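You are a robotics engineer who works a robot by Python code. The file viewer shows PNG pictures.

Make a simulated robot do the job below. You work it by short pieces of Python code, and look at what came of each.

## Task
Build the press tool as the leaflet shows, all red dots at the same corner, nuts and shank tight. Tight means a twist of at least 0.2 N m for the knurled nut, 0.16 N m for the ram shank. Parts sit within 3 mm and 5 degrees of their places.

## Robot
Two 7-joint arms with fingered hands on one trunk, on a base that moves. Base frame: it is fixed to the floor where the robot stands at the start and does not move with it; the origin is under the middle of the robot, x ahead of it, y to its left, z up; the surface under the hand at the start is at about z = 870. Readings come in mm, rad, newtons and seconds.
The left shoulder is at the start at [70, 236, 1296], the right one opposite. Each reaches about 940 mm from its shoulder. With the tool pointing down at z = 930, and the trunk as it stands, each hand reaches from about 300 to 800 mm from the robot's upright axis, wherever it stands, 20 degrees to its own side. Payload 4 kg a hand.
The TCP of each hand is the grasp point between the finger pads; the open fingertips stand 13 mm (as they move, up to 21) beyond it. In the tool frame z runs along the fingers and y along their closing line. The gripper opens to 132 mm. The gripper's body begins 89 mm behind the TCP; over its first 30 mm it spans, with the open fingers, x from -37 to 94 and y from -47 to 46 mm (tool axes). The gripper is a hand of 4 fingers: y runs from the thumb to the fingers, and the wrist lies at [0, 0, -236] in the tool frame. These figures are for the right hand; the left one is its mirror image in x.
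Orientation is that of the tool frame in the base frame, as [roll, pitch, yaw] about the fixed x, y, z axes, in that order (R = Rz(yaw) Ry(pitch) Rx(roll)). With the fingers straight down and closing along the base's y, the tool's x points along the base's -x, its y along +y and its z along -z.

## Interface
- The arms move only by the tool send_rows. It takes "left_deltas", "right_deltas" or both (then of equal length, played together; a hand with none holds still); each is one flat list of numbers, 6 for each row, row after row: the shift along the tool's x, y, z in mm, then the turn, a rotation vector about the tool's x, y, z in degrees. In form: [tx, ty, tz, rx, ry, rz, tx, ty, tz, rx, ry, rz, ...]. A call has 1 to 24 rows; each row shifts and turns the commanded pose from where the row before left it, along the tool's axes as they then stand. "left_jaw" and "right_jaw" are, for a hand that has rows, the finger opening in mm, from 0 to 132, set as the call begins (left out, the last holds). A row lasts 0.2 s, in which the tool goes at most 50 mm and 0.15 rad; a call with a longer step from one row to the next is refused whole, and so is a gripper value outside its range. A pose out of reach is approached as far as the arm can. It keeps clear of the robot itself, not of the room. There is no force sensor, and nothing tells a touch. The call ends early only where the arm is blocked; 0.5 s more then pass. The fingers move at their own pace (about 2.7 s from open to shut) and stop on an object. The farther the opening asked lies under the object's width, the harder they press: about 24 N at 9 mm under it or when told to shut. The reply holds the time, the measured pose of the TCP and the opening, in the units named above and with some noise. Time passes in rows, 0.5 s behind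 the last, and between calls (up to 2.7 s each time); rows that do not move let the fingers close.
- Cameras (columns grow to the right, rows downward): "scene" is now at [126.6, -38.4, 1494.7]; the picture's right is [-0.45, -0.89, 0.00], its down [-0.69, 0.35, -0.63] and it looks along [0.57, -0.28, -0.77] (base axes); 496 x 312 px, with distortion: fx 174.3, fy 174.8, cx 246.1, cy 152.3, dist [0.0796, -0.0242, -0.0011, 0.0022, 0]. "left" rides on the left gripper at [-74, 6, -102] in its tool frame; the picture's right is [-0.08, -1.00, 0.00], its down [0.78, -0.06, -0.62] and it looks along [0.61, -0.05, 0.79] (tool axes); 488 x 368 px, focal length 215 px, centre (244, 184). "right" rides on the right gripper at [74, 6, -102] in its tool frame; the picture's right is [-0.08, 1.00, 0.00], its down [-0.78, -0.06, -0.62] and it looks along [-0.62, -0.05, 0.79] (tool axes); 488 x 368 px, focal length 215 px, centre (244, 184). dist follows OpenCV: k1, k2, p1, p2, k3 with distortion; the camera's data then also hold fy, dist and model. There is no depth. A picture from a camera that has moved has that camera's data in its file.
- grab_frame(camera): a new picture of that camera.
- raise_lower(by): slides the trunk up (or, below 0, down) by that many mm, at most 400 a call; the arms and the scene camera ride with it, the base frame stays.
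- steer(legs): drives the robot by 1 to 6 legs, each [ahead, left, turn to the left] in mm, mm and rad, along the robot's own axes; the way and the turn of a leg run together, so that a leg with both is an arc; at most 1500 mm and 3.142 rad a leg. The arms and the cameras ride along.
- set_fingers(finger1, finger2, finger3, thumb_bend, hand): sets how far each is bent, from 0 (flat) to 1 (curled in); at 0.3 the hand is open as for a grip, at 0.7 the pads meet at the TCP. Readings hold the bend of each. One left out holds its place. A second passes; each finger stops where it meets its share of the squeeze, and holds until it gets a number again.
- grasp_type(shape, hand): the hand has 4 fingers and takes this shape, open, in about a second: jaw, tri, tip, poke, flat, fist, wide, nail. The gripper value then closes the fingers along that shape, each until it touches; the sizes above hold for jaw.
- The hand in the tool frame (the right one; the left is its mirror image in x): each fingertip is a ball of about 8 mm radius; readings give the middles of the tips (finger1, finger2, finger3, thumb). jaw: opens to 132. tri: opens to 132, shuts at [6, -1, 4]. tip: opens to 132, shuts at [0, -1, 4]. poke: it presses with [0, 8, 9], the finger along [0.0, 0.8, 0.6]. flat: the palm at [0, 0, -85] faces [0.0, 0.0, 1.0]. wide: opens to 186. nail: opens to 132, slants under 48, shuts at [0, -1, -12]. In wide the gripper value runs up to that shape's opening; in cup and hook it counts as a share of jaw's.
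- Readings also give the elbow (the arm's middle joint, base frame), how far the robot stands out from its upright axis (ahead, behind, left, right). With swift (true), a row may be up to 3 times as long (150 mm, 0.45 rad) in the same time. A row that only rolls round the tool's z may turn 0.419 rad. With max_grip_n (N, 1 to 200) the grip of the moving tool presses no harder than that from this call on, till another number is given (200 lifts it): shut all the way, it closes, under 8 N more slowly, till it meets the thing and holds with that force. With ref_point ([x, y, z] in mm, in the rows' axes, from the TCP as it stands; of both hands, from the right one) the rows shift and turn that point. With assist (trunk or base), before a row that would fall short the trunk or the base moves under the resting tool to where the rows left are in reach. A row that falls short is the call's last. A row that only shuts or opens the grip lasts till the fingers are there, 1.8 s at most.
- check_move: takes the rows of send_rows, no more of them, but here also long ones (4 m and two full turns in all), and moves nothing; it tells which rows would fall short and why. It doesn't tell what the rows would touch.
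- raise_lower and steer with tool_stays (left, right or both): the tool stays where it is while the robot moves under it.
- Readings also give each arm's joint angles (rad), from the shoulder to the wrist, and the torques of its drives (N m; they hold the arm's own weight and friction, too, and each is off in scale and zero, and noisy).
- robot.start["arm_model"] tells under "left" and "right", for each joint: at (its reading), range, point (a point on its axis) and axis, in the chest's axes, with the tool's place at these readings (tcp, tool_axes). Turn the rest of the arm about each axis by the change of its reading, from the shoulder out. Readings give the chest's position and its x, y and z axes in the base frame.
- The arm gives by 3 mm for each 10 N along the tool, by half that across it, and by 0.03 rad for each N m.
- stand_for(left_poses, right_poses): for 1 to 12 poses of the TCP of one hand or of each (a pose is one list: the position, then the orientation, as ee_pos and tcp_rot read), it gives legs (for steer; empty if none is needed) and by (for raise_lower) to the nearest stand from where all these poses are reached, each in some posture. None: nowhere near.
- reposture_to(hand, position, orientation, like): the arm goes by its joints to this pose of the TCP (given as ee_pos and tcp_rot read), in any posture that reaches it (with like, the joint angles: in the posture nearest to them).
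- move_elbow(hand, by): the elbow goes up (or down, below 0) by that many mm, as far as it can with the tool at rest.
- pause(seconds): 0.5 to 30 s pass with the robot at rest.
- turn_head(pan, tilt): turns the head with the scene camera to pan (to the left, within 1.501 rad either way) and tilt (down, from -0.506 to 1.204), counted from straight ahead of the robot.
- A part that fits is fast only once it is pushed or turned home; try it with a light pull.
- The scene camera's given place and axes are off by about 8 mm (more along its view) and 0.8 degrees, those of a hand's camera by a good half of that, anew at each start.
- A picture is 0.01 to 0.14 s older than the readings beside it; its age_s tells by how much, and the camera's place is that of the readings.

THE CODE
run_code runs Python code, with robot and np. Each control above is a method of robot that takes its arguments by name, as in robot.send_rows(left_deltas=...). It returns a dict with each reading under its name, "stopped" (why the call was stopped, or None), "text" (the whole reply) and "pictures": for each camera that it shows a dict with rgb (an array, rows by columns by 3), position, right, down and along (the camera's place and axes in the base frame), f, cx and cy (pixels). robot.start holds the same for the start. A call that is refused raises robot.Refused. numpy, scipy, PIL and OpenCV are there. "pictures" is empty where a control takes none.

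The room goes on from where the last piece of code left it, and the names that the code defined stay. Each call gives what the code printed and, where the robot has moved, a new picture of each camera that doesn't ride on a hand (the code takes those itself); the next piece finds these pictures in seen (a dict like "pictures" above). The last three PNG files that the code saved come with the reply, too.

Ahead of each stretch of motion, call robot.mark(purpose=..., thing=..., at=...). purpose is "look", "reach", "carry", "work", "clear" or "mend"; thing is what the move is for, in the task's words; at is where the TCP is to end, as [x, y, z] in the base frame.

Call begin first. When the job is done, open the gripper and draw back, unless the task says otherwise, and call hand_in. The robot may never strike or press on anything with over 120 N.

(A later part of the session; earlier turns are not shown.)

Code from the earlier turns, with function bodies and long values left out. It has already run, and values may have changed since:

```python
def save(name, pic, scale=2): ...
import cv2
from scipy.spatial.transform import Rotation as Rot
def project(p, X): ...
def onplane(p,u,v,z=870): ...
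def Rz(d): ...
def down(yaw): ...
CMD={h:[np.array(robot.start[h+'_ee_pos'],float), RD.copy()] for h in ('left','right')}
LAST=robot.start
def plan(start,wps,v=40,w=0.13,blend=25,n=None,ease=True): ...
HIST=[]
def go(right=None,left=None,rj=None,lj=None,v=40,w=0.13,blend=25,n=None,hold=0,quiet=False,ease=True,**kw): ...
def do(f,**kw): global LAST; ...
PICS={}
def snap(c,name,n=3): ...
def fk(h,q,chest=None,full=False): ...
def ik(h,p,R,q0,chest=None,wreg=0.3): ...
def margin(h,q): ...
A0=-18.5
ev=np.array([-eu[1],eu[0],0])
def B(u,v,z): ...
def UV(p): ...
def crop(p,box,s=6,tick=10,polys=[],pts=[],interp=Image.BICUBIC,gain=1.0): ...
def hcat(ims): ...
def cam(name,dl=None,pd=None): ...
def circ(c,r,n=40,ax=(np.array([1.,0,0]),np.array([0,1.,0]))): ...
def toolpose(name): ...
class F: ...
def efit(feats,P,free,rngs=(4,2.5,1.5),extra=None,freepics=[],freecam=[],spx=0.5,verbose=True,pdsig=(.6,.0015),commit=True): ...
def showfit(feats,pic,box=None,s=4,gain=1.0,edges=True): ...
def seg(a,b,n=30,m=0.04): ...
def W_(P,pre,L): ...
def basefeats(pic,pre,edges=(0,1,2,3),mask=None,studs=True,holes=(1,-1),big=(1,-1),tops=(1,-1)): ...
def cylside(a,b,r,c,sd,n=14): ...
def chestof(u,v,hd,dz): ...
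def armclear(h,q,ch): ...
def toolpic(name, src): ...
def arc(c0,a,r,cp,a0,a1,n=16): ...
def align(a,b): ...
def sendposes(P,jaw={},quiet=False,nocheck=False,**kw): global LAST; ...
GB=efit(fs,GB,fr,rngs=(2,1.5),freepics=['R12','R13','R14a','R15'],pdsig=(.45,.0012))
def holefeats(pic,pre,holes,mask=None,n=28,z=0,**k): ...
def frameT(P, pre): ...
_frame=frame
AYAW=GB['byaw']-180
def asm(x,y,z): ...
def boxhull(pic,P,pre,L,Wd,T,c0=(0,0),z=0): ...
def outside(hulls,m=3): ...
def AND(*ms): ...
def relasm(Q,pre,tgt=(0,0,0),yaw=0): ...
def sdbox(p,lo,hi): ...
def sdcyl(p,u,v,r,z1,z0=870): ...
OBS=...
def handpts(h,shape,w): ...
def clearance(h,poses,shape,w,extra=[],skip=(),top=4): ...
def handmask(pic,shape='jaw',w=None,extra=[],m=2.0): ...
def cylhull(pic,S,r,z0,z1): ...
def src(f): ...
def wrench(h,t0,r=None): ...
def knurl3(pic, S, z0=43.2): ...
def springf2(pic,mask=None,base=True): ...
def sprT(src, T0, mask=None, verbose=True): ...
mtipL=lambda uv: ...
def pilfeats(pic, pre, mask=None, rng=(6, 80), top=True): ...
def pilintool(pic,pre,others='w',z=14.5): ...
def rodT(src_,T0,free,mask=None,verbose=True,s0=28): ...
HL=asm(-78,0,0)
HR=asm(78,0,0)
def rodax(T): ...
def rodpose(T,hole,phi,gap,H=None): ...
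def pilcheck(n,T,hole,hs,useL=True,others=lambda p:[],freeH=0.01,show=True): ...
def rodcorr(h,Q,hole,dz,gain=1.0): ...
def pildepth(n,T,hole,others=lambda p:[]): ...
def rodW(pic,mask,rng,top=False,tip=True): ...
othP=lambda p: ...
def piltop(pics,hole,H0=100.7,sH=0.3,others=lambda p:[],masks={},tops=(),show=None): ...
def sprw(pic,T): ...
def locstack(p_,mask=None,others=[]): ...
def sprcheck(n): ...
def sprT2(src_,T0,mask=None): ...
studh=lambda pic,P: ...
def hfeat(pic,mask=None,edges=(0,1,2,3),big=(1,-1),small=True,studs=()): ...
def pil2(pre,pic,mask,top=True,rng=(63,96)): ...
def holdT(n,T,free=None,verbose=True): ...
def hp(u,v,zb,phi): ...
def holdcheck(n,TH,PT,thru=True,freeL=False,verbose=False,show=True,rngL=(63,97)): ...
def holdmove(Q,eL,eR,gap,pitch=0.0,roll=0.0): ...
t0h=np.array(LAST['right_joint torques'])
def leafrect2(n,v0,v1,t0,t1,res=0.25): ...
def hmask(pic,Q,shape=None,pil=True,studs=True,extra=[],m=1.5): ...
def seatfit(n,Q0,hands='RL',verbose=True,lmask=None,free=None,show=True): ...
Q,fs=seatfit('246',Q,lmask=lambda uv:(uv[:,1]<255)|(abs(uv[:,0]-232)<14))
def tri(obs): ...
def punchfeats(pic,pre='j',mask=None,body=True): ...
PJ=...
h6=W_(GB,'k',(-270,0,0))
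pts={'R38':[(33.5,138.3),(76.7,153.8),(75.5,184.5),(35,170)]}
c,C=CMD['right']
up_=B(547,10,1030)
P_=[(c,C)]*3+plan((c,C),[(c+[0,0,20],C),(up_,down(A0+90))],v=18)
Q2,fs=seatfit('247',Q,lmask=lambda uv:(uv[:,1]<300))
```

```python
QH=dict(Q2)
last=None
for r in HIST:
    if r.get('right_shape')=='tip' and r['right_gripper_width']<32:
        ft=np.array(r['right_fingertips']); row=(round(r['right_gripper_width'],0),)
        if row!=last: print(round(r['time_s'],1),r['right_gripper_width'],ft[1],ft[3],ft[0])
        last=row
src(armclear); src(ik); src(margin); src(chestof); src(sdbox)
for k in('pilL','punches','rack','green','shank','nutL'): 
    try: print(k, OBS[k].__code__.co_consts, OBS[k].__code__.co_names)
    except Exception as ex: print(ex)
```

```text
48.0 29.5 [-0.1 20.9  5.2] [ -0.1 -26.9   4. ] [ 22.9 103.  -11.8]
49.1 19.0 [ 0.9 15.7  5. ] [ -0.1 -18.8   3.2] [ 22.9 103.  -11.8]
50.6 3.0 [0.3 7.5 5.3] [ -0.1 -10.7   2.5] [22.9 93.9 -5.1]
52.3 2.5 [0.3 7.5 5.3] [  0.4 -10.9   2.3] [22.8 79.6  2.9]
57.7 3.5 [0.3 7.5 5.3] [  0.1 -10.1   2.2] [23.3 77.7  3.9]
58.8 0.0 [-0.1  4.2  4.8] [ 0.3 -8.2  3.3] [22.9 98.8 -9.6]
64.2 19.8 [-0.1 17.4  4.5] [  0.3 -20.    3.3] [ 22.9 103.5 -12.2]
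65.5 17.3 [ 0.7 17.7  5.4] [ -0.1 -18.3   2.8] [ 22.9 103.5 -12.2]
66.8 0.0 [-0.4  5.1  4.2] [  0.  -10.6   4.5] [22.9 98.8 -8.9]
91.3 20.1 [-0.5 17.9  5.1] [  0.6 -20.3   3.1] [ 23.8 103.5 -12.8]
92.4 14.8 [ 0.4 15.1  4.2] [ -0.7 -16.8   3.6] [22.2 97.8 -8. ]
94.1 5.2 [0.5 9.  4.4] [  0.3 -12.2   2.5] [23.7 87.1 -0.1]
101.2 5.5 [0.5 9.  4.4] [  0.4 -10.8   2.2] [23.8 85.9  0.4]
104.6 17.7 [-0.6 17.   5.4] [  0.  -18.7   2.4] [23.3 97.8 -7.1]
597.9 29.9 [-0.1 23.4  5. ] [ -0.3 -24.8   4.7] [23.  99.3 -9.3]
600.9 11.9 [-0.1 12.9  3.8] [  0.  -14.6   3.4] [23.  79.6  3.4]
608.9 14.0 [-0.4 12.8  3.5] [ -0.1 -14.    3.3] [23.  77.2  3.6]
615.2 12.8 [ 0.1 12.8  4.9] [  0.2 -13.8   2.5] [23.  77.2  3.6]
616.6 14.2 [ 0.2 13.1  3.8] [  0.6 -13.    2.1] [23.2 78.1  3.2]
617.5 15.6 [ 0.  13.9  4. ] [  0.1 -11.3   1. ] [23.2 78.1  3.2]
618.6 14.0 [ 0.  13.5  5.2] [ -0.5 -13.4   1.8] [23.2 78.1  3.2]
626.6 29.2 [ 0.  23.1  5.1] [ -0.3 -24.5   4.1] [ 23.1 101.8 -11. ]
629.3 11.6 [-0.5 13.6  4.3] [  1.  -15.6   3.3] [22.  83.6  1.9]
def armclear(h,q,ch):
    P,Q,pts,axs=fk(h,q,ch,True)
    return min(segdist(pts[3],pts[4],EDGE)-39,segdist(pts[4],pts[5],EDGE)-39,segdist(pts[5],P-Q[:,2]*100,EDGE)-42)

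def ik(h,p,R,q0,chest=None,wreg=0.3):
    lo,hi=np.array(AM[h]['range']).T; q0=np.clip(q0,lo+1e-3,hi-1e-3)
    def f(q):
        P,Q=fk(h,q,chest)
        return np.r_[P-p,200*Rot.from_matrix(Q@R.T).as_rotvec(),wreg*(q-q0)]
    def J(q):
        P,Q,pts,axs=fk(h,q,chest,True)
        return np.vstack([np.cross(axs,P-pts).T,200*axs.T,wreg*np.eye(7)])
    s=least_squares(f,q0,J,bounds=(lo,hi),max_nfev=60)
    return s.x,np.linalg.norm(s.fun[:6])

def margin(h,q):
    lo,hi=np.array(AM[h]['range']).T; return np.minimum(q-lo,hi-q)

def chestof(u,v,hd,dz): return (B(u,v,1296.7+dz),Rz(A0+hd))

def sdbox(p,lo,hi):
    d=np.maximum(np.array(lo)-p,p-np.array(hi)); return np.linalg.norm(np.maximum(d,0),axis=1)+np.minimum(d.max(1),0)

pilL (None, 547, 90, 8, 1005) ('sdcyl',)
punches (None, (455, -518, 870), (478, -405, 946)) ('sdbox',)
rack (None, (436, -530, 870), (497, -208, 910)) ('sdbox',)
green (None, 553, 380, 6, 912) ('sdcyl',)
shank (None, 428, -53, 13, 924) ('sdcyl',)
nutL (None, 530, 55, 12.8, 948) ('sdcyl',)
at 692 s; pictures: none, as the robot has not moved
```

```python
OBS['holder']=lambda p:sdbox(p,(547-28.2,12-97,963.5),(547+28.2,12+97,977.7))
OBS['hstudL']=lambda p:sdcyl(p,547,55,4,1009); OBS['hstudR']=lambda p:sdcyl(p,547,-31,4,1009)
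RX=lambda a:Rot.from_rotvec([np.radians(a),0,0]).as_matrix()
RY=lambda a:Rot.from_rotvec([0,np.radians(a),0]).as_matrix()
GP=np.array([0,-1,3.6])
def pinchpose(top,phi,depth,tx=-4.5,ty=0,err=(0,0,0),gp=GP):
    R=down(A0+phi)@RY(ty)@RX(tx); return (np.array(top)-[0,0,depth]-R@gp-np.array(err,float),R)
top4=W_(GB,'k',(-180,0,36.1)); errK=np.array([2,-2.5,0.])
hov=pinchpose(top4,90,-15,err=errK)
wps=[(B(520,-150,1040),down(A0+90)),(hov[0]+[0,0,45]+25*ev,hov[1]),hov]
poses=plan(CMD['right'],wps,v=45,blend=40)
clearance('right',poses,'tip',40)
ch=(np.array(LAST['chest position']),np.array(LAST['chest axes']).T); q=np.array(LAST['right_joint angles'])
for p,R in poses[::3]+[poses[-1]]:
    q,e_=ik('right',p,R,q,ch); P_,Q_,pts_,ax_=fk('right',q,ch,True); print(q.round(2),round(e_,1),'elbow',UV(pts_[3]).round())
print(len(poses))
```

```text
clr punches 10 at row 11 part [0, -29, 4]
   clr hstudR 20 at row 1 part [0, -29, 4]
   clr pilR 22 at row 1 part [0, -29, 4]
   clr rack 39 at row 11 part [0, -29, 4]
[ 1.68  0.22 -1.94  1.72 -1.21  0.05 -0.28] 0.0 elbow [ 433. -251. 1442.]
[ 1.74  0.55 -2.01  1.89 -1.2   0.03 -0.45] 0.0 elbow [ 376. -352. 1455.]
[ 1.77  0.84 -2.11  1.88 -1.19  0.04 -0.76] 0.0 elbow [ 302. -422. 1451.]
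[ 1.78  1.03 -2.22  1.7  -1.17  0.09 -1.13] 0.0 elbow [ 245. -455. 1441.]
[ 1.71  1.01 -2.25  1.59 -1.08  0.09 -1.2 ] 0.0 elbow [ 251. -453. 1425.]
12
at 692 s; pictures: none, as the robot has not moved
```

```python
robot.mark(purpose='reach',thing='round punch',at=[float(x) for x in pinchpose(top4,90,4.3)[0]])
do(robot.grasp_type,shape='tip',hand='right')
sendposes({'right':poses},{'right':28})
snap('right','R248',5); snap('left','L248',3)
save('a.png',PICS['R248'])
```

```text
right t=696.2 pos [ 309.2 -540.7  964.4] err [-0.6 -3.  -0.2] roterr [ 0.09 -0.09  0.55] w 27.0 q [ 1.69  1.02 -2.2   1.59 -1.11  0.08 -1.22] tau [13.64, -2.83, 9.85, -0.5, -0.1, -0.14, -0.06]
at 696 s; pictures: scene, a.png
```

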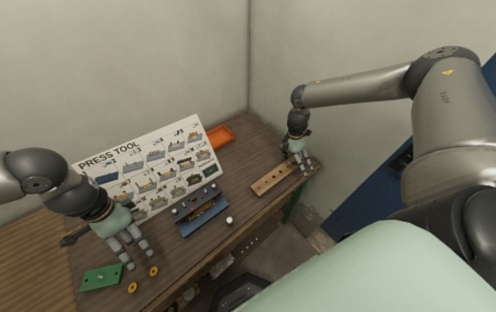

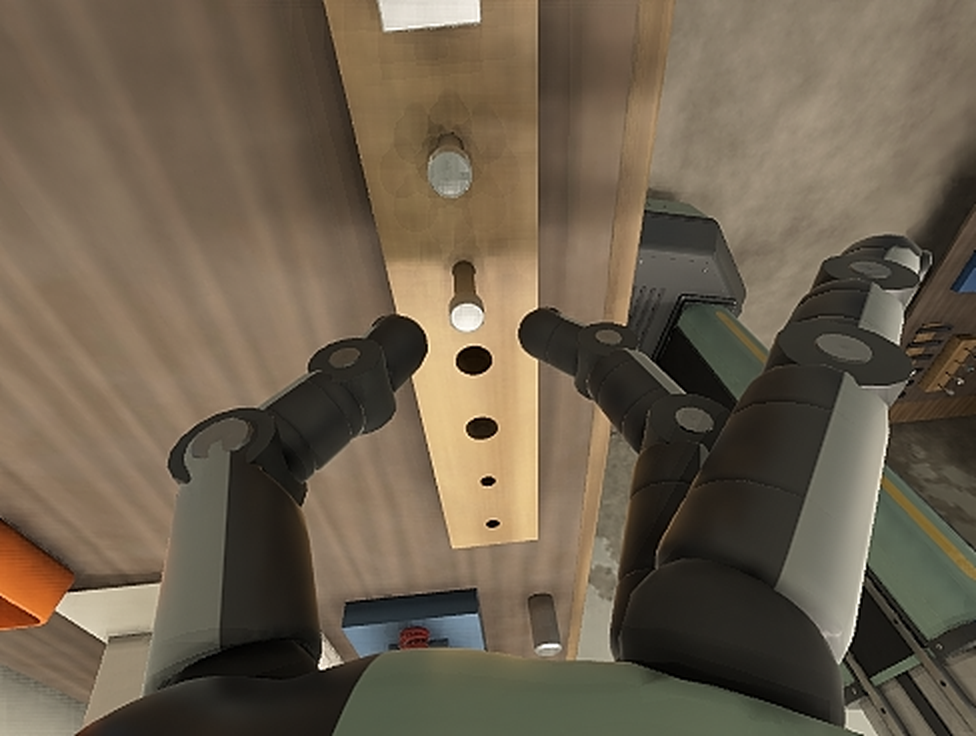

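```python
def rackloc(n,occupied=(4,5,6),verbose=True):
    hm=handmask(n,'tip')
    hs=[cv2.convexHull(project(cam(n),W_(GB,'k',np.vstack([circ((-45*i,0,z),7 if i<6 else 18,12) for z in (0,37)]))).astype(np.float32)) for i in occupied]
    m=AND(hm,outside(hs,1.5)) if hs else hm
    P=dict(GB); P.update(k8=4.6,k16=8.6)
    fs=[F(n,lambda P,c,sd=sd:W_(P,'k',seg((-290,sd*30,0),(25,sd*30,0),150)),m,w=0.4,chan=[1,.6,0],minc=6) for sd in (1,-1)]
    fs.append(F(n,lambda P,c:W_(P,'k',seg((P['kE'],-30,0),(P['kE'],30,0),40)),m,w=0.6,chan=[1,.6,0],minc=6))
    fs+=holefeats(n,'k',[(-45*i,0,'k16' if i in(2,3) else 'k8') for i in range(6) if i not in occupied],m,minc=6)
    P=efit(fs,P,dict(k8=.2,k16=.3),freepics=[n],pdsig=(3,.004),rngs=(6,4,2.5,1.5),verbose=verbose)
    return fs,hm
def punchfit(n,i,hm,verbose=True,zfree=0.3):
    t=W_(GB,'k',(-45*i,0,36.1)); P=dict(PJ); P.update(jx=t[0],jy=t[1],jz=t[2],ja=0,jb=0,Rh=5.85)
    fs=punchfeats(n,mask=hm)
    foot=W_(GB,'k',(-45*i,0,0))
    ex=lambda P:((np.array([P['jx'],P['jy'],P['jz']])+Rot.from_rotvec(np.radians([P['ja'],P['jb'],0])).apply([0,0,-36.1]))-foot)[:2]/0.4
    P=efit(fs,P,dict(jx=2,jy=2,jz=zfree,ja=1.5,jb=1.5,Rh=.15),rngs=(4,2.5,1.5),extra=ex,verbose=verbose)
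    top=np.array([P['jx'],P['jy'],P['jz']]); p,R=toolpose(n)
    print('top',UV(top).round(2),'in tool',(R.T@(top-p)).round(2),'err(actual-cmd)',(p-PICS[n]['cmd'][0]).round(2))
    return top,fs
fs,hm=rackloc('R248')
t4,f4=punchfit('R248',4,hm); t5,f5=punchfit('R248',5,hm)
hcat([showfit(fs,'R248',(170,0,290,290),3),showfit(f4+f5,'R248',(205,55,255,175),7)]).save('a.png')
```

```text
k8=4.46(0.13) k16=8.44(0.08)
  R248 [ 0.75  0.25 -0.94] [-0.05  0.02  0.02]
  med|r| {'R248': 0.06}
jx=312.26(0.11) jy=-540.61(0.19) jz=945.72(0.29) ja=-0.24(0.59) jb=-0.19(0.43) Rh=5.48(0.06)
  med|r| {'R248': 0.22}
top [ 467.66 -413.59  945.72] in tool [-0.12 -2.39 17.58] err(actual-cmd) [ 1.51 -2.77 -1.12]
jx=298.55(0.07) jy=-583.13(0.09) jz=945.87(0.30) ja=-0.62(0.52) jb=0.04(0.46) Rh=5.92(0.04)
  med|r| {'R248': 0.24}
top [ 468.15 -458.27  945.87] in tool [44.57 -2.46 17.35] err(actual-cmd) [ 1.51 -2.77 -1.12]
at 696 s; pictures: a.png
```

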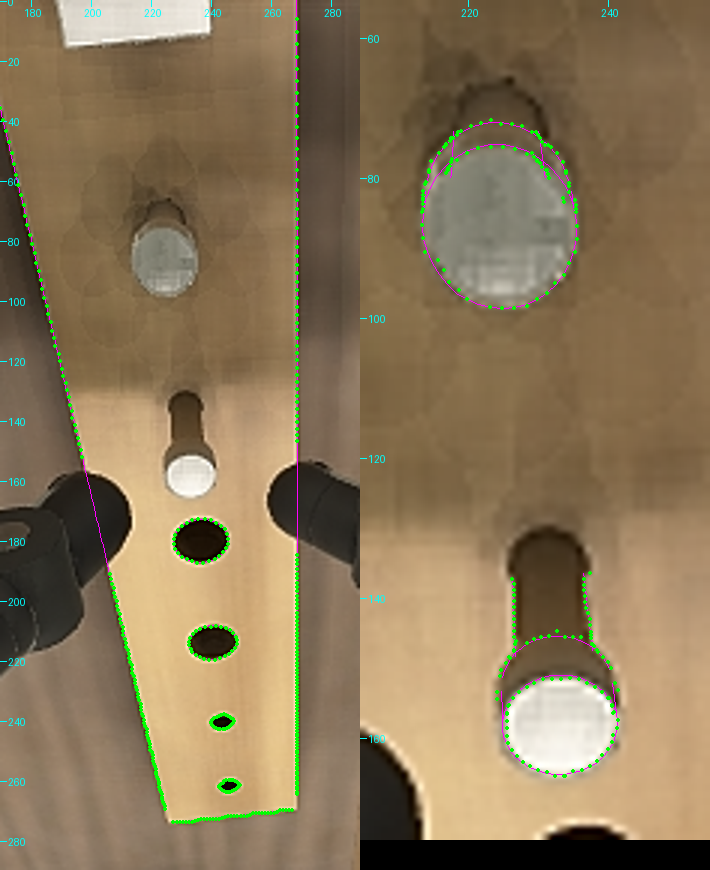

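```python
err=toolpose('R248')[0]-PICS['R248']['cmd'][0]
g4=pinchpose(t4,90,4.3,err=err)
go(right=[g4],rj=22,v=7,hold=1)
snap('right','R249',4)
fs,hm=rackloc('R249',verbose=False); t4b,f4=punchfit('R249',4,hm)
p,R=toolpose('R249'); it=R.T@(t4b-p)
if abs(it[0])<0.55 and abs(it[1]+1)<1.5:
    c,C=CMD['right']
    sendposes({'right':[(c,C)]*4},{'right':3},max_grip_n=10)
    print(np.array(LAST['right_fingertips']))
    snap('right','R250',4)
    hcat([showfit(f4,'R249',(190,120,290,210),6),crop(PICS['R250'],(190,120,290,210),6)]).save('a.png')
```

```text
right t=697.6 pos [ 311.7 -539.7  946.4] err [ 1.6 -2.1  0.2] roterr [ 0.09 -0.09  0.55] w 22.4 q [ 1.65  1.01 -2.21  1.56 -1.07  0.07 -1.23] tau [14.35, -0.68, 9.9, -0.06, -0.14, -0.06, -0.01]
jx=312.30(0.10) jy=-540.54(0.21) jz=945.68(0.29) ja=-0.36(0.58) jb=-0.01(0.38) Rh=5.53(0.06)
  med|r| {'R249': 0.2}
top [ 467.67 -413.51  945.68] in tool [-0.1  -0.64 -0.43] err(actual-cmd) [ 1.55 -2.82 -0.91]
right t=699.6 pos [ 311.8 -539.7  946.3] err [ 1.7 -2.1  0.1] roterr [ 0.09 -0.09  0.55] w 10.2 q [ 1.65  1.01 -2.21  1.56 -1.07  0.07 -1.23] tau [14.11, -1.44, 9.93, -0.33, -0.16, -0.04, -0.01]
[[ 22.5  89.1  -1.8]
 [ -0.3  10.3   3.8]
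 [-23.6  87.7  -1.6]
 [  0.5 -14.1   2.7]]
at 700 s; pictures: scene, a.png
```

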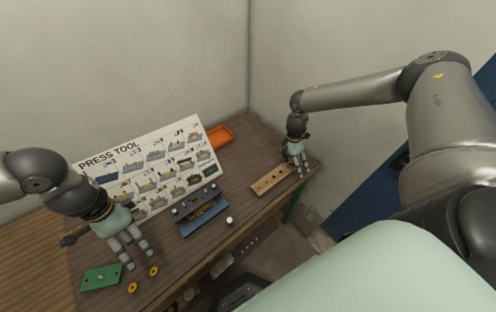

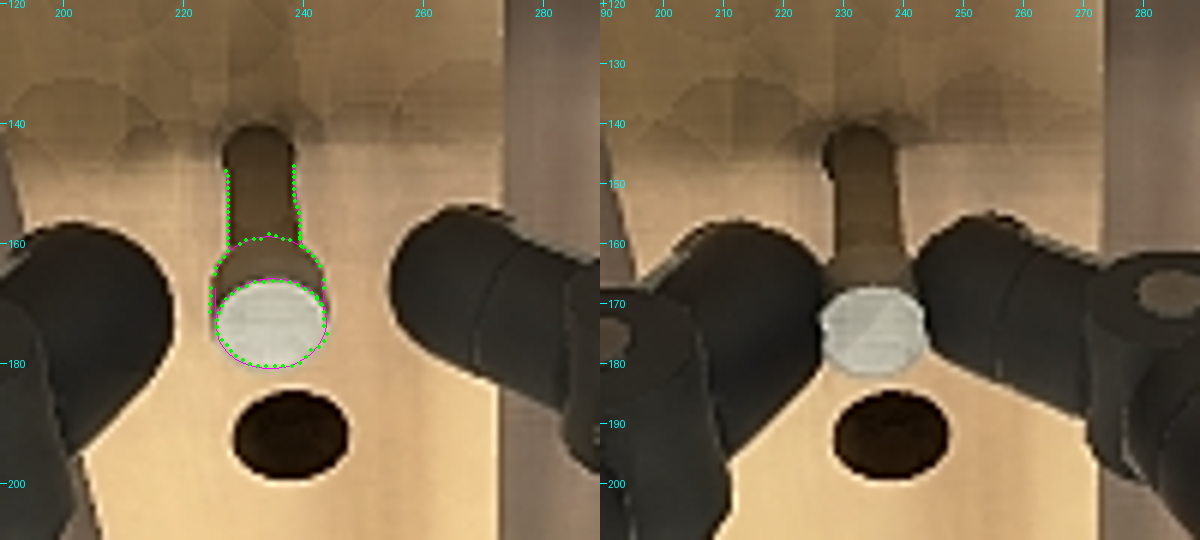

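```python
c,C=CMD['right']
robot.mark(purpose='carry',thing='round punch',at=[float(x) for x in asm(-22.1,16.7,86)])
go(right=[(c+[0,0,45],C)],v=9)
snap('right','R251',5)
crop(PICS['R251'],(190,100,290,210),8,gain=1.2).save('a.png')
```

```text
right t=701.4 pos [ 311.2 -540.   990.3] err [ 1.1 -2.4 -0.9] roterr [ 0.09 -0.09  0.55] w 10.2 q [ 1.74  1.05 -2.18  1.63 -1.18  0.09 -1.22] tau [13.39, -3.59, 10.55, -0.49, -0.19, 0.04, -0.05]
at 701 s; pictures: scene, a.png
```

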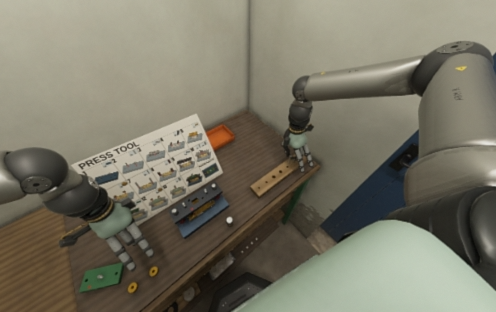

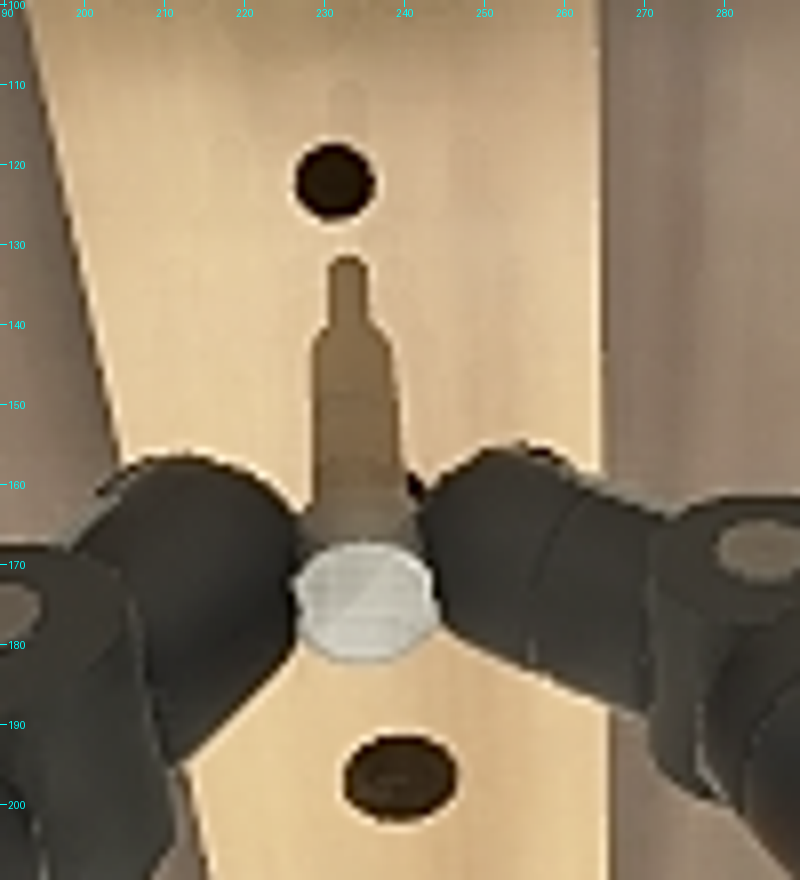

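```python
def jtop(P): return np.array([P['jx'],P['jy'],P['jz']])
def jax(P,sg=1): return Rot.from_rotvec(np.radians([P['ja'],P['jb'],0])).apply([0,0,sg*1.])
def jfeats(pic,sg,mask=None,top=True,body=(12,33),tip=True,pol=0):
    t=jtop; a=lambda P:jax(P,sg); fs=[]
    if top: fs.append(F(pic,lambda P,c:arc(t(P),a(P),P['Rh'],c,-180,180,40),mask,minc=4))
    if body: fs+=[F(pic,lambda P,c,sd=sd:cylside(t(P)+a(P)*body[0],t(P)+a(P)*body[1],4.0,c,sd,16),mask,minc=2,w=.7) for sd in (1,-1)]
    if tip:
        fs+=[F(pic,lambda P,c,sd=sd:cylside(t(P)+a(P)*(P['JL']-9),t(P)+a(P)*(P['JL']-1),P['Rt'],c,sd,6),mask,minc=2) for sd in (1,-1)]
        fs.append(F(pic,lambda P,c:arc(t(P)+a(P)*P['JL'],a(P),P['Rt'],c,-50,50,7),mask,minc=3,w=1.5))
    return fs
def jT(n,T,free,verbose=True,**k):
    t=toolpic('t'+n,n); fs=jfeats(t,1,None,**k)
    return efit(fs,T,free,rngs=(3,2,1.5),verbose=verbose),fs
T0=dict(jx=-0.3,jy=-0.5,jz=-0.4,ja=4.5,jb=0,Rh=5.55,Rt=2.0,JL=58)
for L0 in(54,58,62):
    T0['JL']=L0; c=cam(toolpic('tR251','R251')); print(L0,project(c,(jtop(T0)+jax(T0)*L0+[2,0,0])[None]))
T0['JL']=58
TJ,fs=jT('R251',T0,dict(jx=.6,jy=1,jz=.5,ja=3,jb=.5,Rh=.2,Rt=.3,JL=3))
showfit(fs,'tR251',(200,115,270,195),10).save('a.png')
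```

```text
54 [[231.86 132.84]]
58 [[231.7  130.75]]
62 [[231.55 128.73]]
jx=-0.75(0.31) jy=-0.45(0.10) jz=-0.51(0.42) ja=3.81(0.18) jb=0.02(0.46) Rh=5.34(0.07) Rt=2.01(0.14) JL=57.55(1.13)
  med|r| {'tR251': 0.16}
at 701 s; pictures: a.png
```

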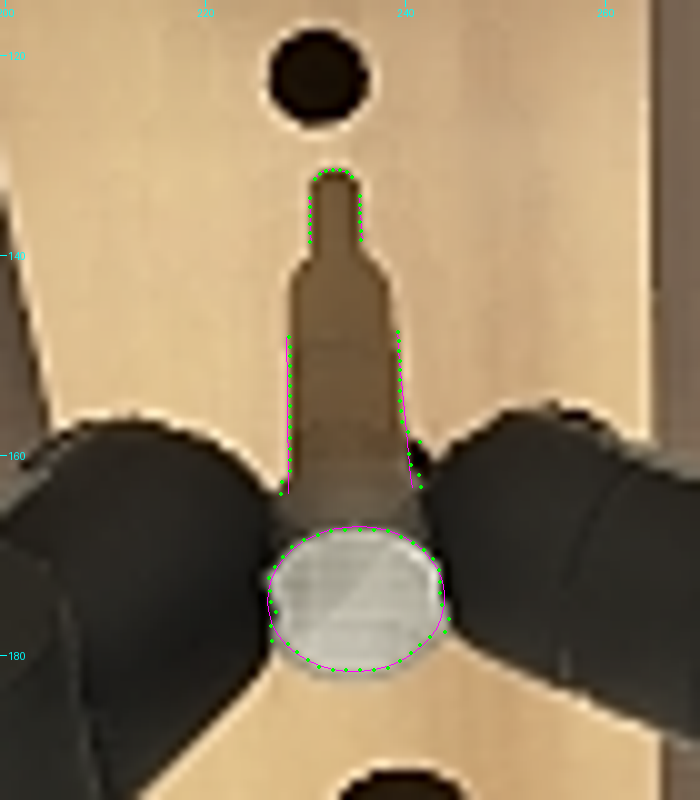

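```python
def jpose(T,hole,phi,gap,err=(0,0,0),ty=0):
    a_=jax(T); R=down(A0+phi)@align(a_,[0,0,1]); tip=jtop(T)+a_*T['JL']
    return (np.array(hole)+[0,0,gap]-R@tip-np.array(err,float),R)
errA=np.array([-0.3,-1.8,0.3])
holeB=W_(QH,'h',(-22.14,16.65,0)); holeF=W_(QH,'h',(22.12,-7.54,0))
hv=jpose(TJ,holeB,90,6,errA)
c,C=CMD['right']
wps=[(B(485,-330,1075),C),(hv[0]+[0,0,48]-15*ev,hv[1]),hv]
poses=plan(CMD['right'],wps,v=40,blend=25)
ext=[list(jtop(TJ)+jax(TJ)*s_)+[4] for s_ in(20,30,40,50,55)]
clearance('right',poses,'tip',10,extra=ext,top=6)
# distance to the left hand
Hl=handpts('left','tip',44); XL=CMD['left'][0]+Hl[:,:3]@CMD['left'][1].T; Hr=handpts('right','tip',10); XR=hv[0]+Hr[:,:3]@hv[1].T
print('hands',(np.linalg.norm(XL[:,None]-XR[None],axis=2)-Hl[:,3][:,None]-Hr[:,3][None]).min(),len(poses))
```

```text
clr punches 3 at row 0 part [-1, -4, 54]
   clr holder 4 at row 14 part [-1, -4, 54]
   clr hstudL 18 at row 14 part [-1, -3, 39]
   clr pilR 23 at row 10 part [-1, -4, 54]
   clr hstudR 23 at row 10 part [-1, -4, 54]
   clr rack 35 at row 0 part [-1, -4, 54]
hands 54.61344591705459 15
at 701 s; pictures: none, as the robot has not moved
```

```python
OBS['punches']=lambda p:sdbox(p,(455,-518,870),(481,-451,946))
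sendposes({'right':poses+[poses[-1]]})
snap('right','R252',5); snap('left','L252',6)
hcat([crop(PICS['R252'],(170,70,310,230),5,gain=1.3),crop(PICS['L252'],(195,210,275,330),7,gain=1.3)]).save('a.png')
```

```text
right t=705.0 pos [ 544.6 -145.9 1039.1] err [-0.3 -0.1 -1.3] roterr [-0.11  0.28  0.44] w 8.5 q [ 1.72  0.05 -1.98  1.54 -1.19  0.23 -0.29] tau [17.57, 1.69, 10.98, -0.61, 0.02, -0.04, -0.01]
at 705 s; pictures: scene, a.png
```

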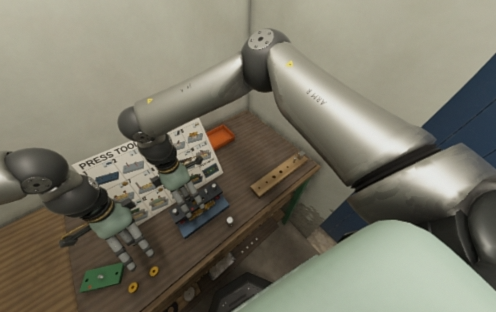

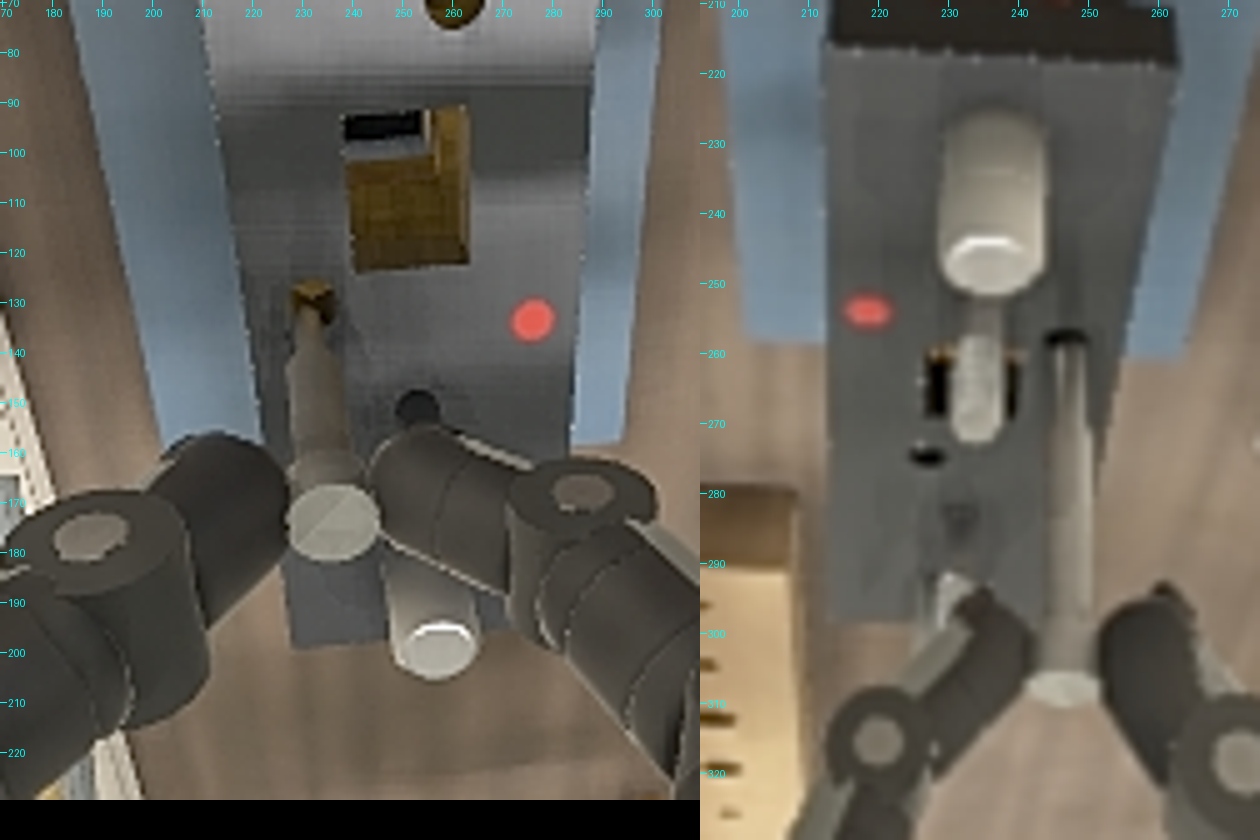

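```python
def jworld(T,n):
    p,R=toolpose(n); t=p+R@jtop(T); a_=R@jax(T); rv=np.degrees(Rot.from_matrix(align(np.array([0,0,-1.]),a_)).as_rotvec())
    W=dict(T); W.update(jx=t[0],jy=t[1],jz=t[2],ja=rv[0],jb=rv[1]); return W
def jhull(pic,W,r=6,m=0):
    t=jtop(W); a_=jax(W,-1); return cv2.convexHull(project(cam(pic),np.vstack([circ(t+a_*s_,r_,16) for s_,r_ in((0,r),(8,r),(42,4.2),(W['JL'],2.2))])).astype(np.float32))
def rhull(pic,n):
    # the right hand as seen in another picture
    p,R=toolpose(n); rd=PICS[n]['read']; Hp=handpts('right',rd['right_shape'],rd['right_gripper_width']); c=cam(pic); M=np.zeros((368,488),np.uint8)
    for x in Hp:
        X=p+R@x[:3]; d=(X-c['position'])@c['along']
        if d>20:
            uv=project(c,X[None])[0]; cv2.circle(M,(int(round(uv[0])),int(round(uv[1]))),int((x[3]+2)*215/d*1.25)+1,1,-1)
    return lambda uv:M[np.clip(uv[:,1].round().astype(int),0,367),np.clip(uv[:,0].round().astype(int),0,487)]==0
def holdfeats(p,Q,n,extra=[]):
    hull=boxhull(p,Q,'h',194,56.3,14); m=hmask(p,Q,extra=extra)
    if p[0]=='L': m=AND(m,rhull(p,'R'+n))
    fs=hfeat(p,m,big=(),small=True)
    if p[0]=='L': fs.append(F(p,lambda P,c:W_(P,'h',seg((-97,-27,-14),(-97,27,-14),30)),m,minc=4,w=.6))
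    fs+=basefeats(p,'b',mask=AND(m,outside([hull,cylhull(p,HL,14,0,60),cylhull(p,HR,14,0,60)])),holes=(),big=(),studs=False)
    return fs
def jcheck(n,T,hole,QH,freeL=0.8,tip=True,body=(12,33),show=True,verbose=True):
    pr,pl='R'+n,'L'+n; W=jworld(T,pr); Q={**QH,**W}
    fs=holdfeats(pr,Q,n,[jhull(pr,W)])+holdfeats(pl,Q,n,[jhull(pl,W)])
    Q=efit(fs,Q,{'h'+k:.5 for k in 'xyzabc'},freepics=[pr,pl],pdsig=(2,.003),rngs=(5,3,2,1.5),verbose=verbose)
    Q.update(jworld(T,pr))
    fj=jfeats(pr,-1,None,tip=tip,body=body)+jfeats(pl,-1,None,tip=tip,body=(body[0]+2,body[1]+5))
    Q=efit(fj,Q,dict(jx=.8,jy=.8,jz=.8,ja=2,jb=2,JL=freeL),rngs=(3,2,1.5),verbose=verbose)
    Ra=Rz(AYAW); h_=W_(Q,'h',hole); a_=jax(Q,-1); tp=jtop(Q)+a_*Q['JL']
    print('holder',[x.round(2) for x in relasm(Q,'h')],'\ntip-hole',(Ra.T@(tp-h_)).round(2),'top-hole',(Ra.T@(jtop(Q)-h_)).round(2),'L',round(Q['JL'],1))
    if show: hcat([showfit(fs+fj,pr,(200,70,300,200),6,gain=1.3),showfit(fs+fj,pl,(205,230,265,320),9,gain=1.3)]).save('a.png')
    return Q,h_
Qj,h_=jcheck('252',TJ,(-22.14,16.65,0),QH)
```

```text
hx=522.38(0.21) hy=-162.86(0.34) hz=977.78(0.29) ha=-0.31(0.24) hb=-0.18(0.36) hc=0.16(0.14)
  R252 [ 0.23 -0.52  0.01] [ 0.01  0.03 -0.04]
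  L252 [-0.43  1.32  0.42] [ 0.05 -0.03  0.08]
  med|r| {'L252': 0.23, 'R252': 0.16}
jx=544.75(0.11) jy=-145.97(0.14) jz=1038.90(0.15) ja=-0.61(0.25) jb=-1.92(0.20) JL=58.33(0.32)
  med|r| {'L252': 0.35, 'R252': 0.38}
holder [array([ 0.49, -0.13, 74.03]), array([ 0.08, -0.08, -0.1 ])] 
tip-hole [-1.03  1.22  2.83] top-hole [-1.   -0.83 61.13] L 58.3
at 705 s; pictures: a.png
```

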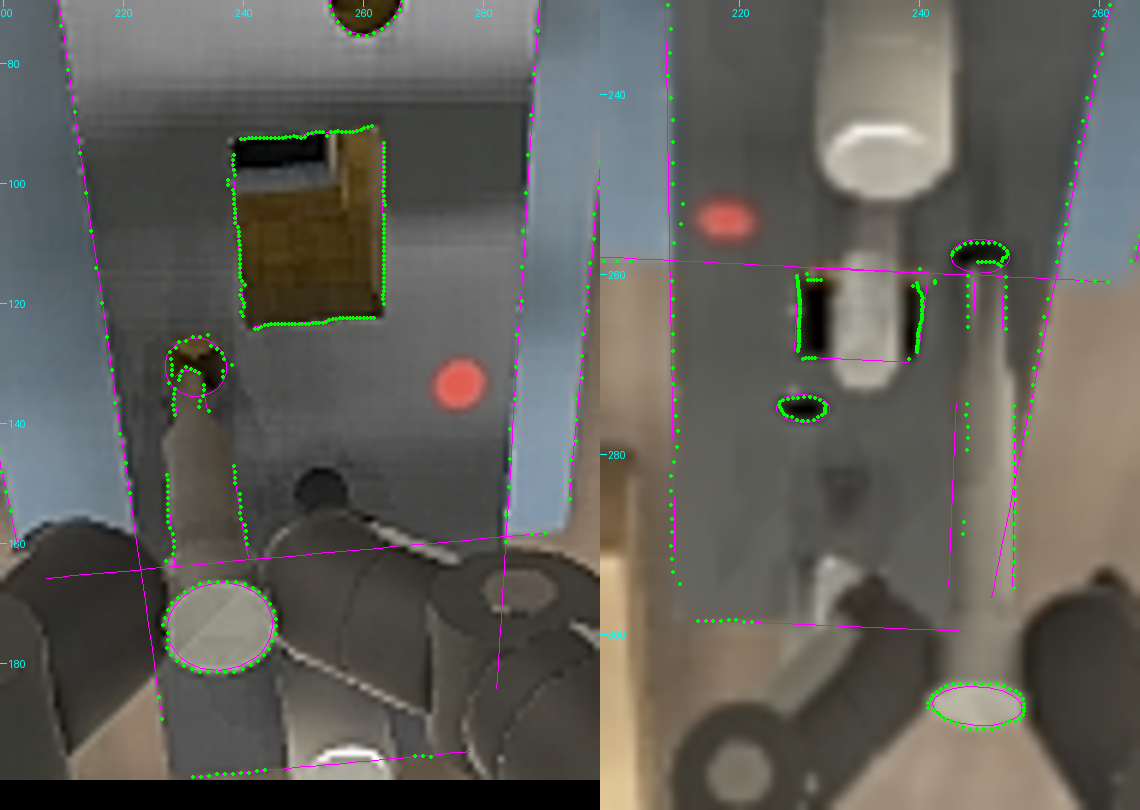

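```python
def jmove(Q,target,gap):
    c,C=CMD['right']; a_=jax(Q,-1); tp=jtop(Q)+a_*Q['JL']; dR=align(a_,np.array([0,0,-1.]))
    return (np.array(target)+[0,0,gap]+dR@(c-tp),dR@C)
Ra=Rz(AYAW); aim=h_+Ra@np.array([-0.2,0.15,0])
t0j=np.array(LAST['right_joint torques'])
w1=jmove(Qj,aim,1.5); w2=jmove(Qj,aim,-28)
sendposes({'right':[w1]+plan(w1,[w2],v=5)})
print('wrench',wrench('right',t0j).round(1))
snap('right','R253',5); snap('left','L253',6)
TJ2,fs=jT('R252',TJ,dict(jx=.3,jy=1,jz=.5,ja=3,Rh=.2),verbose=True)
Qj2,h_=jcheck('253',TJ2,(-22.14,16.65,0),QH,freeL=.01,tip=False,body=(12,22))
```

```text
right t=707.1 pos [ 545.  -147.4 1007.5] err [-0.7 -0.5 -2.1] roterr [ 0.17 -0.06  0.38] w 8.5 q [ 1.67  0.02 -2.02  1.46 -1.17  0.24 -0.34] tau [17.22, 1.01, 10.44, -1.17, 0.02, 0.11, -0.02]
wrench [ 0.9  0.2 -1.9]
jx=-0.56(0.22) jy=0.20(0.09) jz=-0.50(0.32) ja=6.09(0.19) Rh=5.66(0.06)
  med|r| {'tR252': 0.16}
hx=522.45(0.22) hy=-162.79(0.37) hz=977.75(0.30) ha=-0.26(0.20) hb=-0.11(0.34) hc=0.12(0.13)
  R253 [ 0.44 -0.89  0.15] [-0.01  0.06  0.07]
  L253 [-0.48  1.25  0.58] [ 0.05 -0.06  0.07]
  med|r| {'L253': 0.24, 'R253': 0.16}
jx=545.59(0.08) jy=-147.70(0.11) jz=1009.11(0.14) ja=0.74(0.99) jb=-0.08(0.56) JL=57.55(0.01)
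  med|r| {'L253': 0.23, 'R253': 0.13}
holder [array([ 0.4 , -0.09, 73.99]), array([-0.  , -0.06, -0.14])] 
tip-hole [ -0.28   0.3  -26.15] top-hole [ 0.45  0.46 31.39] L 57.5
at 707 s; pictures: scene, a.png
```

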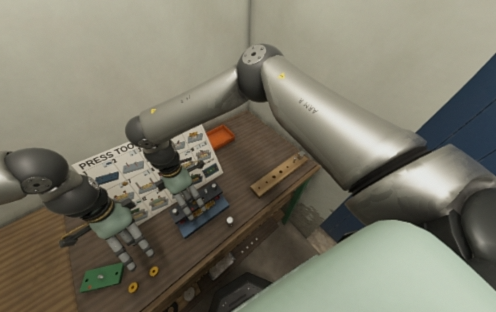

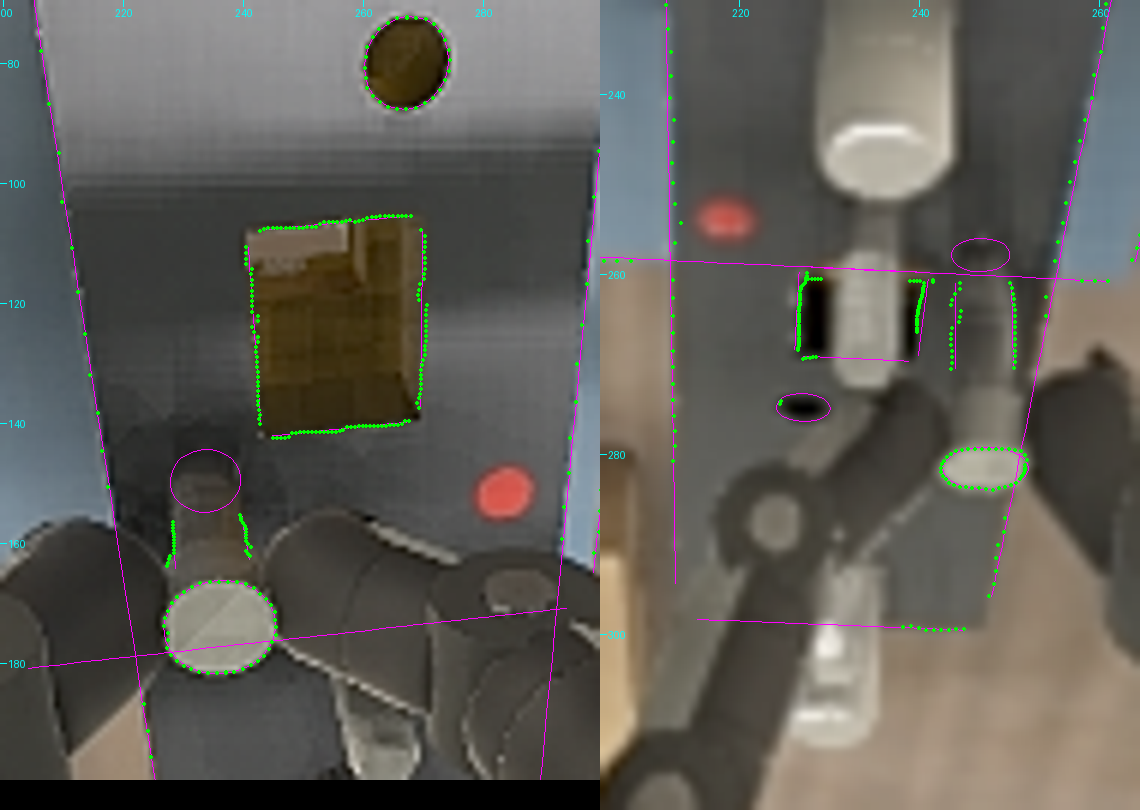

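```python
c,C=CMD['right']; t0j=np.array(LAST['right_joint torques'])
go(right=[(c+Ra@np.array([-0.2,-0.5,-18.6]),C)],v=4)
w=wrench('right',t0j); print('wrench',w.round(1))
snap('right','R254',4); snap('left','L254',5)
Qj3,h_=jcheck('254',TJ2,(-22.14,16.65,0),QH,freeL=.01,tip=False,body=(9,10),show=False,verbose=False)
c,C=CMD['right']
robot.mark(purpose='clear',thing='round punch',at=[float(x) for x in c+[0,0,10]])
sendposes({'right':[(c,C)]*3+[(c+[0,0,4],C),(c+[0,0,10],C)]},{'right':26})
snap('right','R255',4); snap('left','L255',5)
hcat([crop(PICS['R254'],(195,120,285,215),4,gain=1.4),crop(PICS['R255'],(195,120,285,215),4,gain=1.4),crop(PICS['L254'],(215,235,275,295),5,gain=1.4),crop(PICS['L255'],(215,235,275,295),5,gain=1.4)]).save('a.png')
```

```text
right t=709.0 pos [ 544.2 -147.5  991.6] err [-1.  -0.9  0.6] roterr [ 0.05 -0.08  0.38] w 8.6 q [ 1.64  0.01 -2.04  1.44 -1.15  0.22 -0.35] tau [16.33, -0.18, 9.26, -0.52, 0.06, 0.06, -0.02]
wrench [-0.7  0.7 -2.3]
holder [array([ 0.36, -0.13, 73.92]), array([-0.08, -0.09, -0.17])] 
tip-hole [ -0.8   -0.13 -43.9 ] top-hole [ 0.03 -0.12 13.64] L 57.5
right t=711.8 pos [ 543.7 -147.5 1000.5] err [-1.5 -0.9 -0.5] roterr [ 0.19 -0.01  0.38] w 27.1 q [ 1.65  0.02 -2.02  1.45 -1.16  0.22 -0.34] tau [17.75, 0.94, 10.77, -0.62, -0.08, 0.13, 0.0]
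at 712 s; pictures: scene, a.png
```

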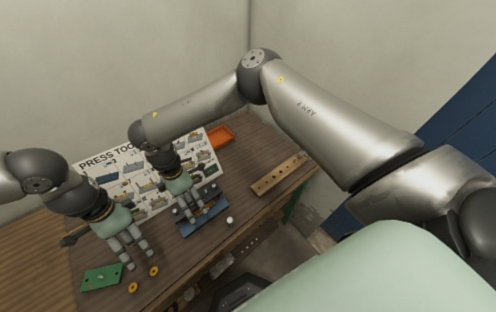

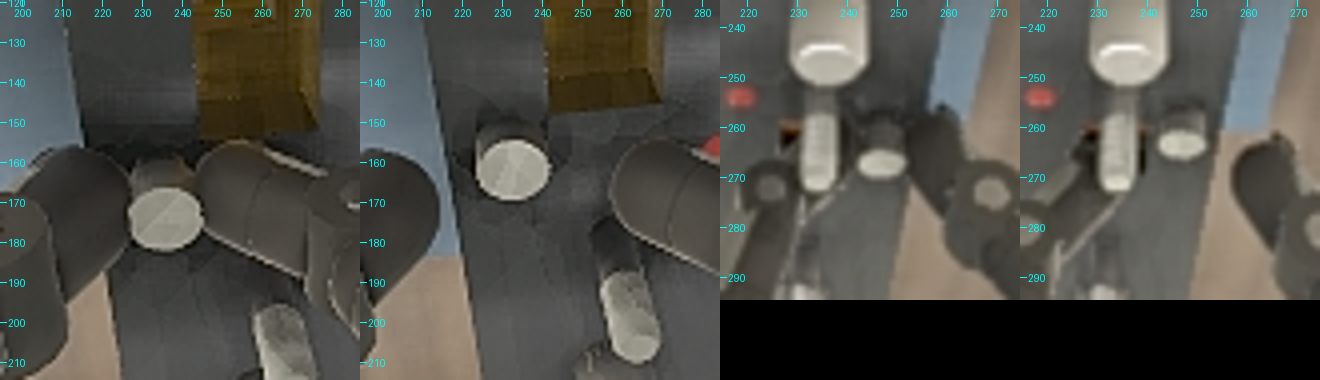

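```python
def headcheck(n,QH,holes,show=True,hands='RL'):
    pics=[s_+n for s_ in hands]; Q=dict(QH); hs={}
    for p in pics: hs[p]=[cv2.convexHull(project(cam(p),W_(Q,'h',np.vstack([circ((x,y,z),6.5,12) for z in(0,14)]))).astype(np.float32)) for x,y in holes]
    fs=sum([holdfeats(p,Q,n,hs[p]) for p in pics],[])
    Q=efit(fs,Q,{'h'+k:.5 for k in 'xyzabc'},freepics=pics,pdsig=(2,.003),rngs=(5,3,2,1.5),verbose=False)
    print('holder',[x.round(2) for x in relasm(Q,'h')]); Ra=Rz(AYAW); fa=[]
    for x,y in holes:
        t=W_(Q,'h',(x,y,8.5)); Q.update(jx=t[0],jy=t[1],jz=t[2],ja=0,jb=0,Rh=5.7)
        fj=[F(p,lambda P,c:arc(jtop(P),np.array([0,0,1.]),P['Rh'],c,-180,180,40),None,minc=6) for p in pics]
        Q=efit(fj,Q,dict(jx=.4,jy=.4,jz=5,Rh=.2),rngs=(4,2.5,1.5),verbose=False); fa+=fj
        print('head top - hole',(Ra.T@(jtop(Q)-W_(Q,'h',(x,y,0)))).round(2),round(Q['Rh'],2))
    if show: hcat([showfit(fa,p,s=8,gain=1.3) for p in pics]).save('a.png')
    return Q
Qs=headcheck('255',QH,[(-22.14,16.65)])
```

```text
holder [array([ 0.3 , -0.24, 74.1 ]), array([-0.  , -0.01, -0.07])]
head top - hole [-0.06  0.15  8.21] 5.82
at 712 s; pictures: a.png
```

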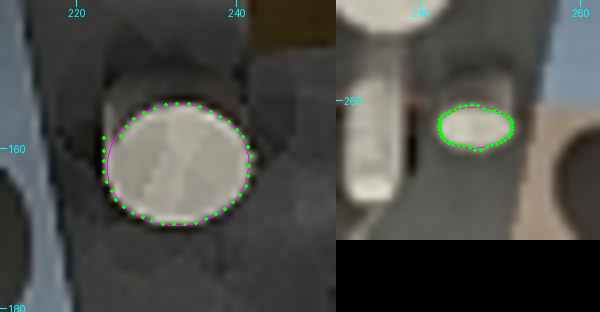

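```python
QH={k:Qs[k] for k in QH}
OBS['headB']=lambda p:sdcyl(p,563.7,34,6,986)
errK=np.array([1.5,-2.8,-0.9])
g5=pinchpose(t5,90,4.3,err=errK)
c,C=CMD['right']
wps=[(c+[0,0,45],C),(B(500,-200,1045),g5[1]),(g5[0]+[0,0,55]+20*ev,g5[1]),(g5[0]+[0,0,22],g5[1])]
poses=plan(CMD['right'],wps,v=45,blend=25)[:-1]
poses+=plan(poses[-1],[(g5[0]+[0,0,16],g5[1]),g5],v=8,blend=4,ease=False); poses+=[g5]
clearance('right',poses,'tip',26,top=6); print(len(poses))
robot.mark(purpose='reach',thing='round punch',at=[float(x) for x in g5[0]])
sendposes({'right':poses},{'right':24})
snap('right','R256',5)
fs,hm=rackloc('R256',occupied=(5,6),verbose=True); t5b,f5=punchfit('R256',5,hm)
p,R=toolpose('R256'); it=R.T@(t5b-p)
hcat([showfit(fs,'R256',(170,0,290,290),3),showfit(f5,'R256',(190,120,290,210),6)]).save('a.png')
```

```text
clr punches -4 at row 18 part [0, -22, 4]
   clr hstudL 11 at row 0 part [0, 21, 5]
   clr rack 21 at row 18 part [0, -22, 4]
   clr headB 22 at row 0 part [0, -22, 4]
   clr pilR 25 at row 3 part [0, -22, 4]
   clr hstudR 27 at row 2 part [0, -22, 4]
20
right t=715.9 pos [ 297.2 -585.1  946. ] err [ 0.8 -5.  -0.1] roterr [-0.13  0.17  0.44] w 22.7 q [ 1.62  1.03 -2.18  1.44 -1.09  0.11 -1.36] tau [14.34, -0.82, 9.75, -0.59, -0.17, -0.07, -0.01]
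k8=4.44(0.09) k16=8.33(0.09)
  R256 [ 0.49 -0.52  0.95] [-0.02 -0.   -0.02]
  med|r| {'R256': 0.11}
jx=298.38(0.10) jy=-583.38(0.21) jz=945.67(0.29) ja=-0.32(0.59) jb=-0.04(0.40) Rh=5.53(0.06)
  med|r| {'R256': 0.24}
top [ 468.07 -458.55  945.67] in tool [-0.38 -0.3   0.18] err(actual-cmd) [ 1.63 -3.55 -0.26]
at 716 s; pictures: scene, a.png
```

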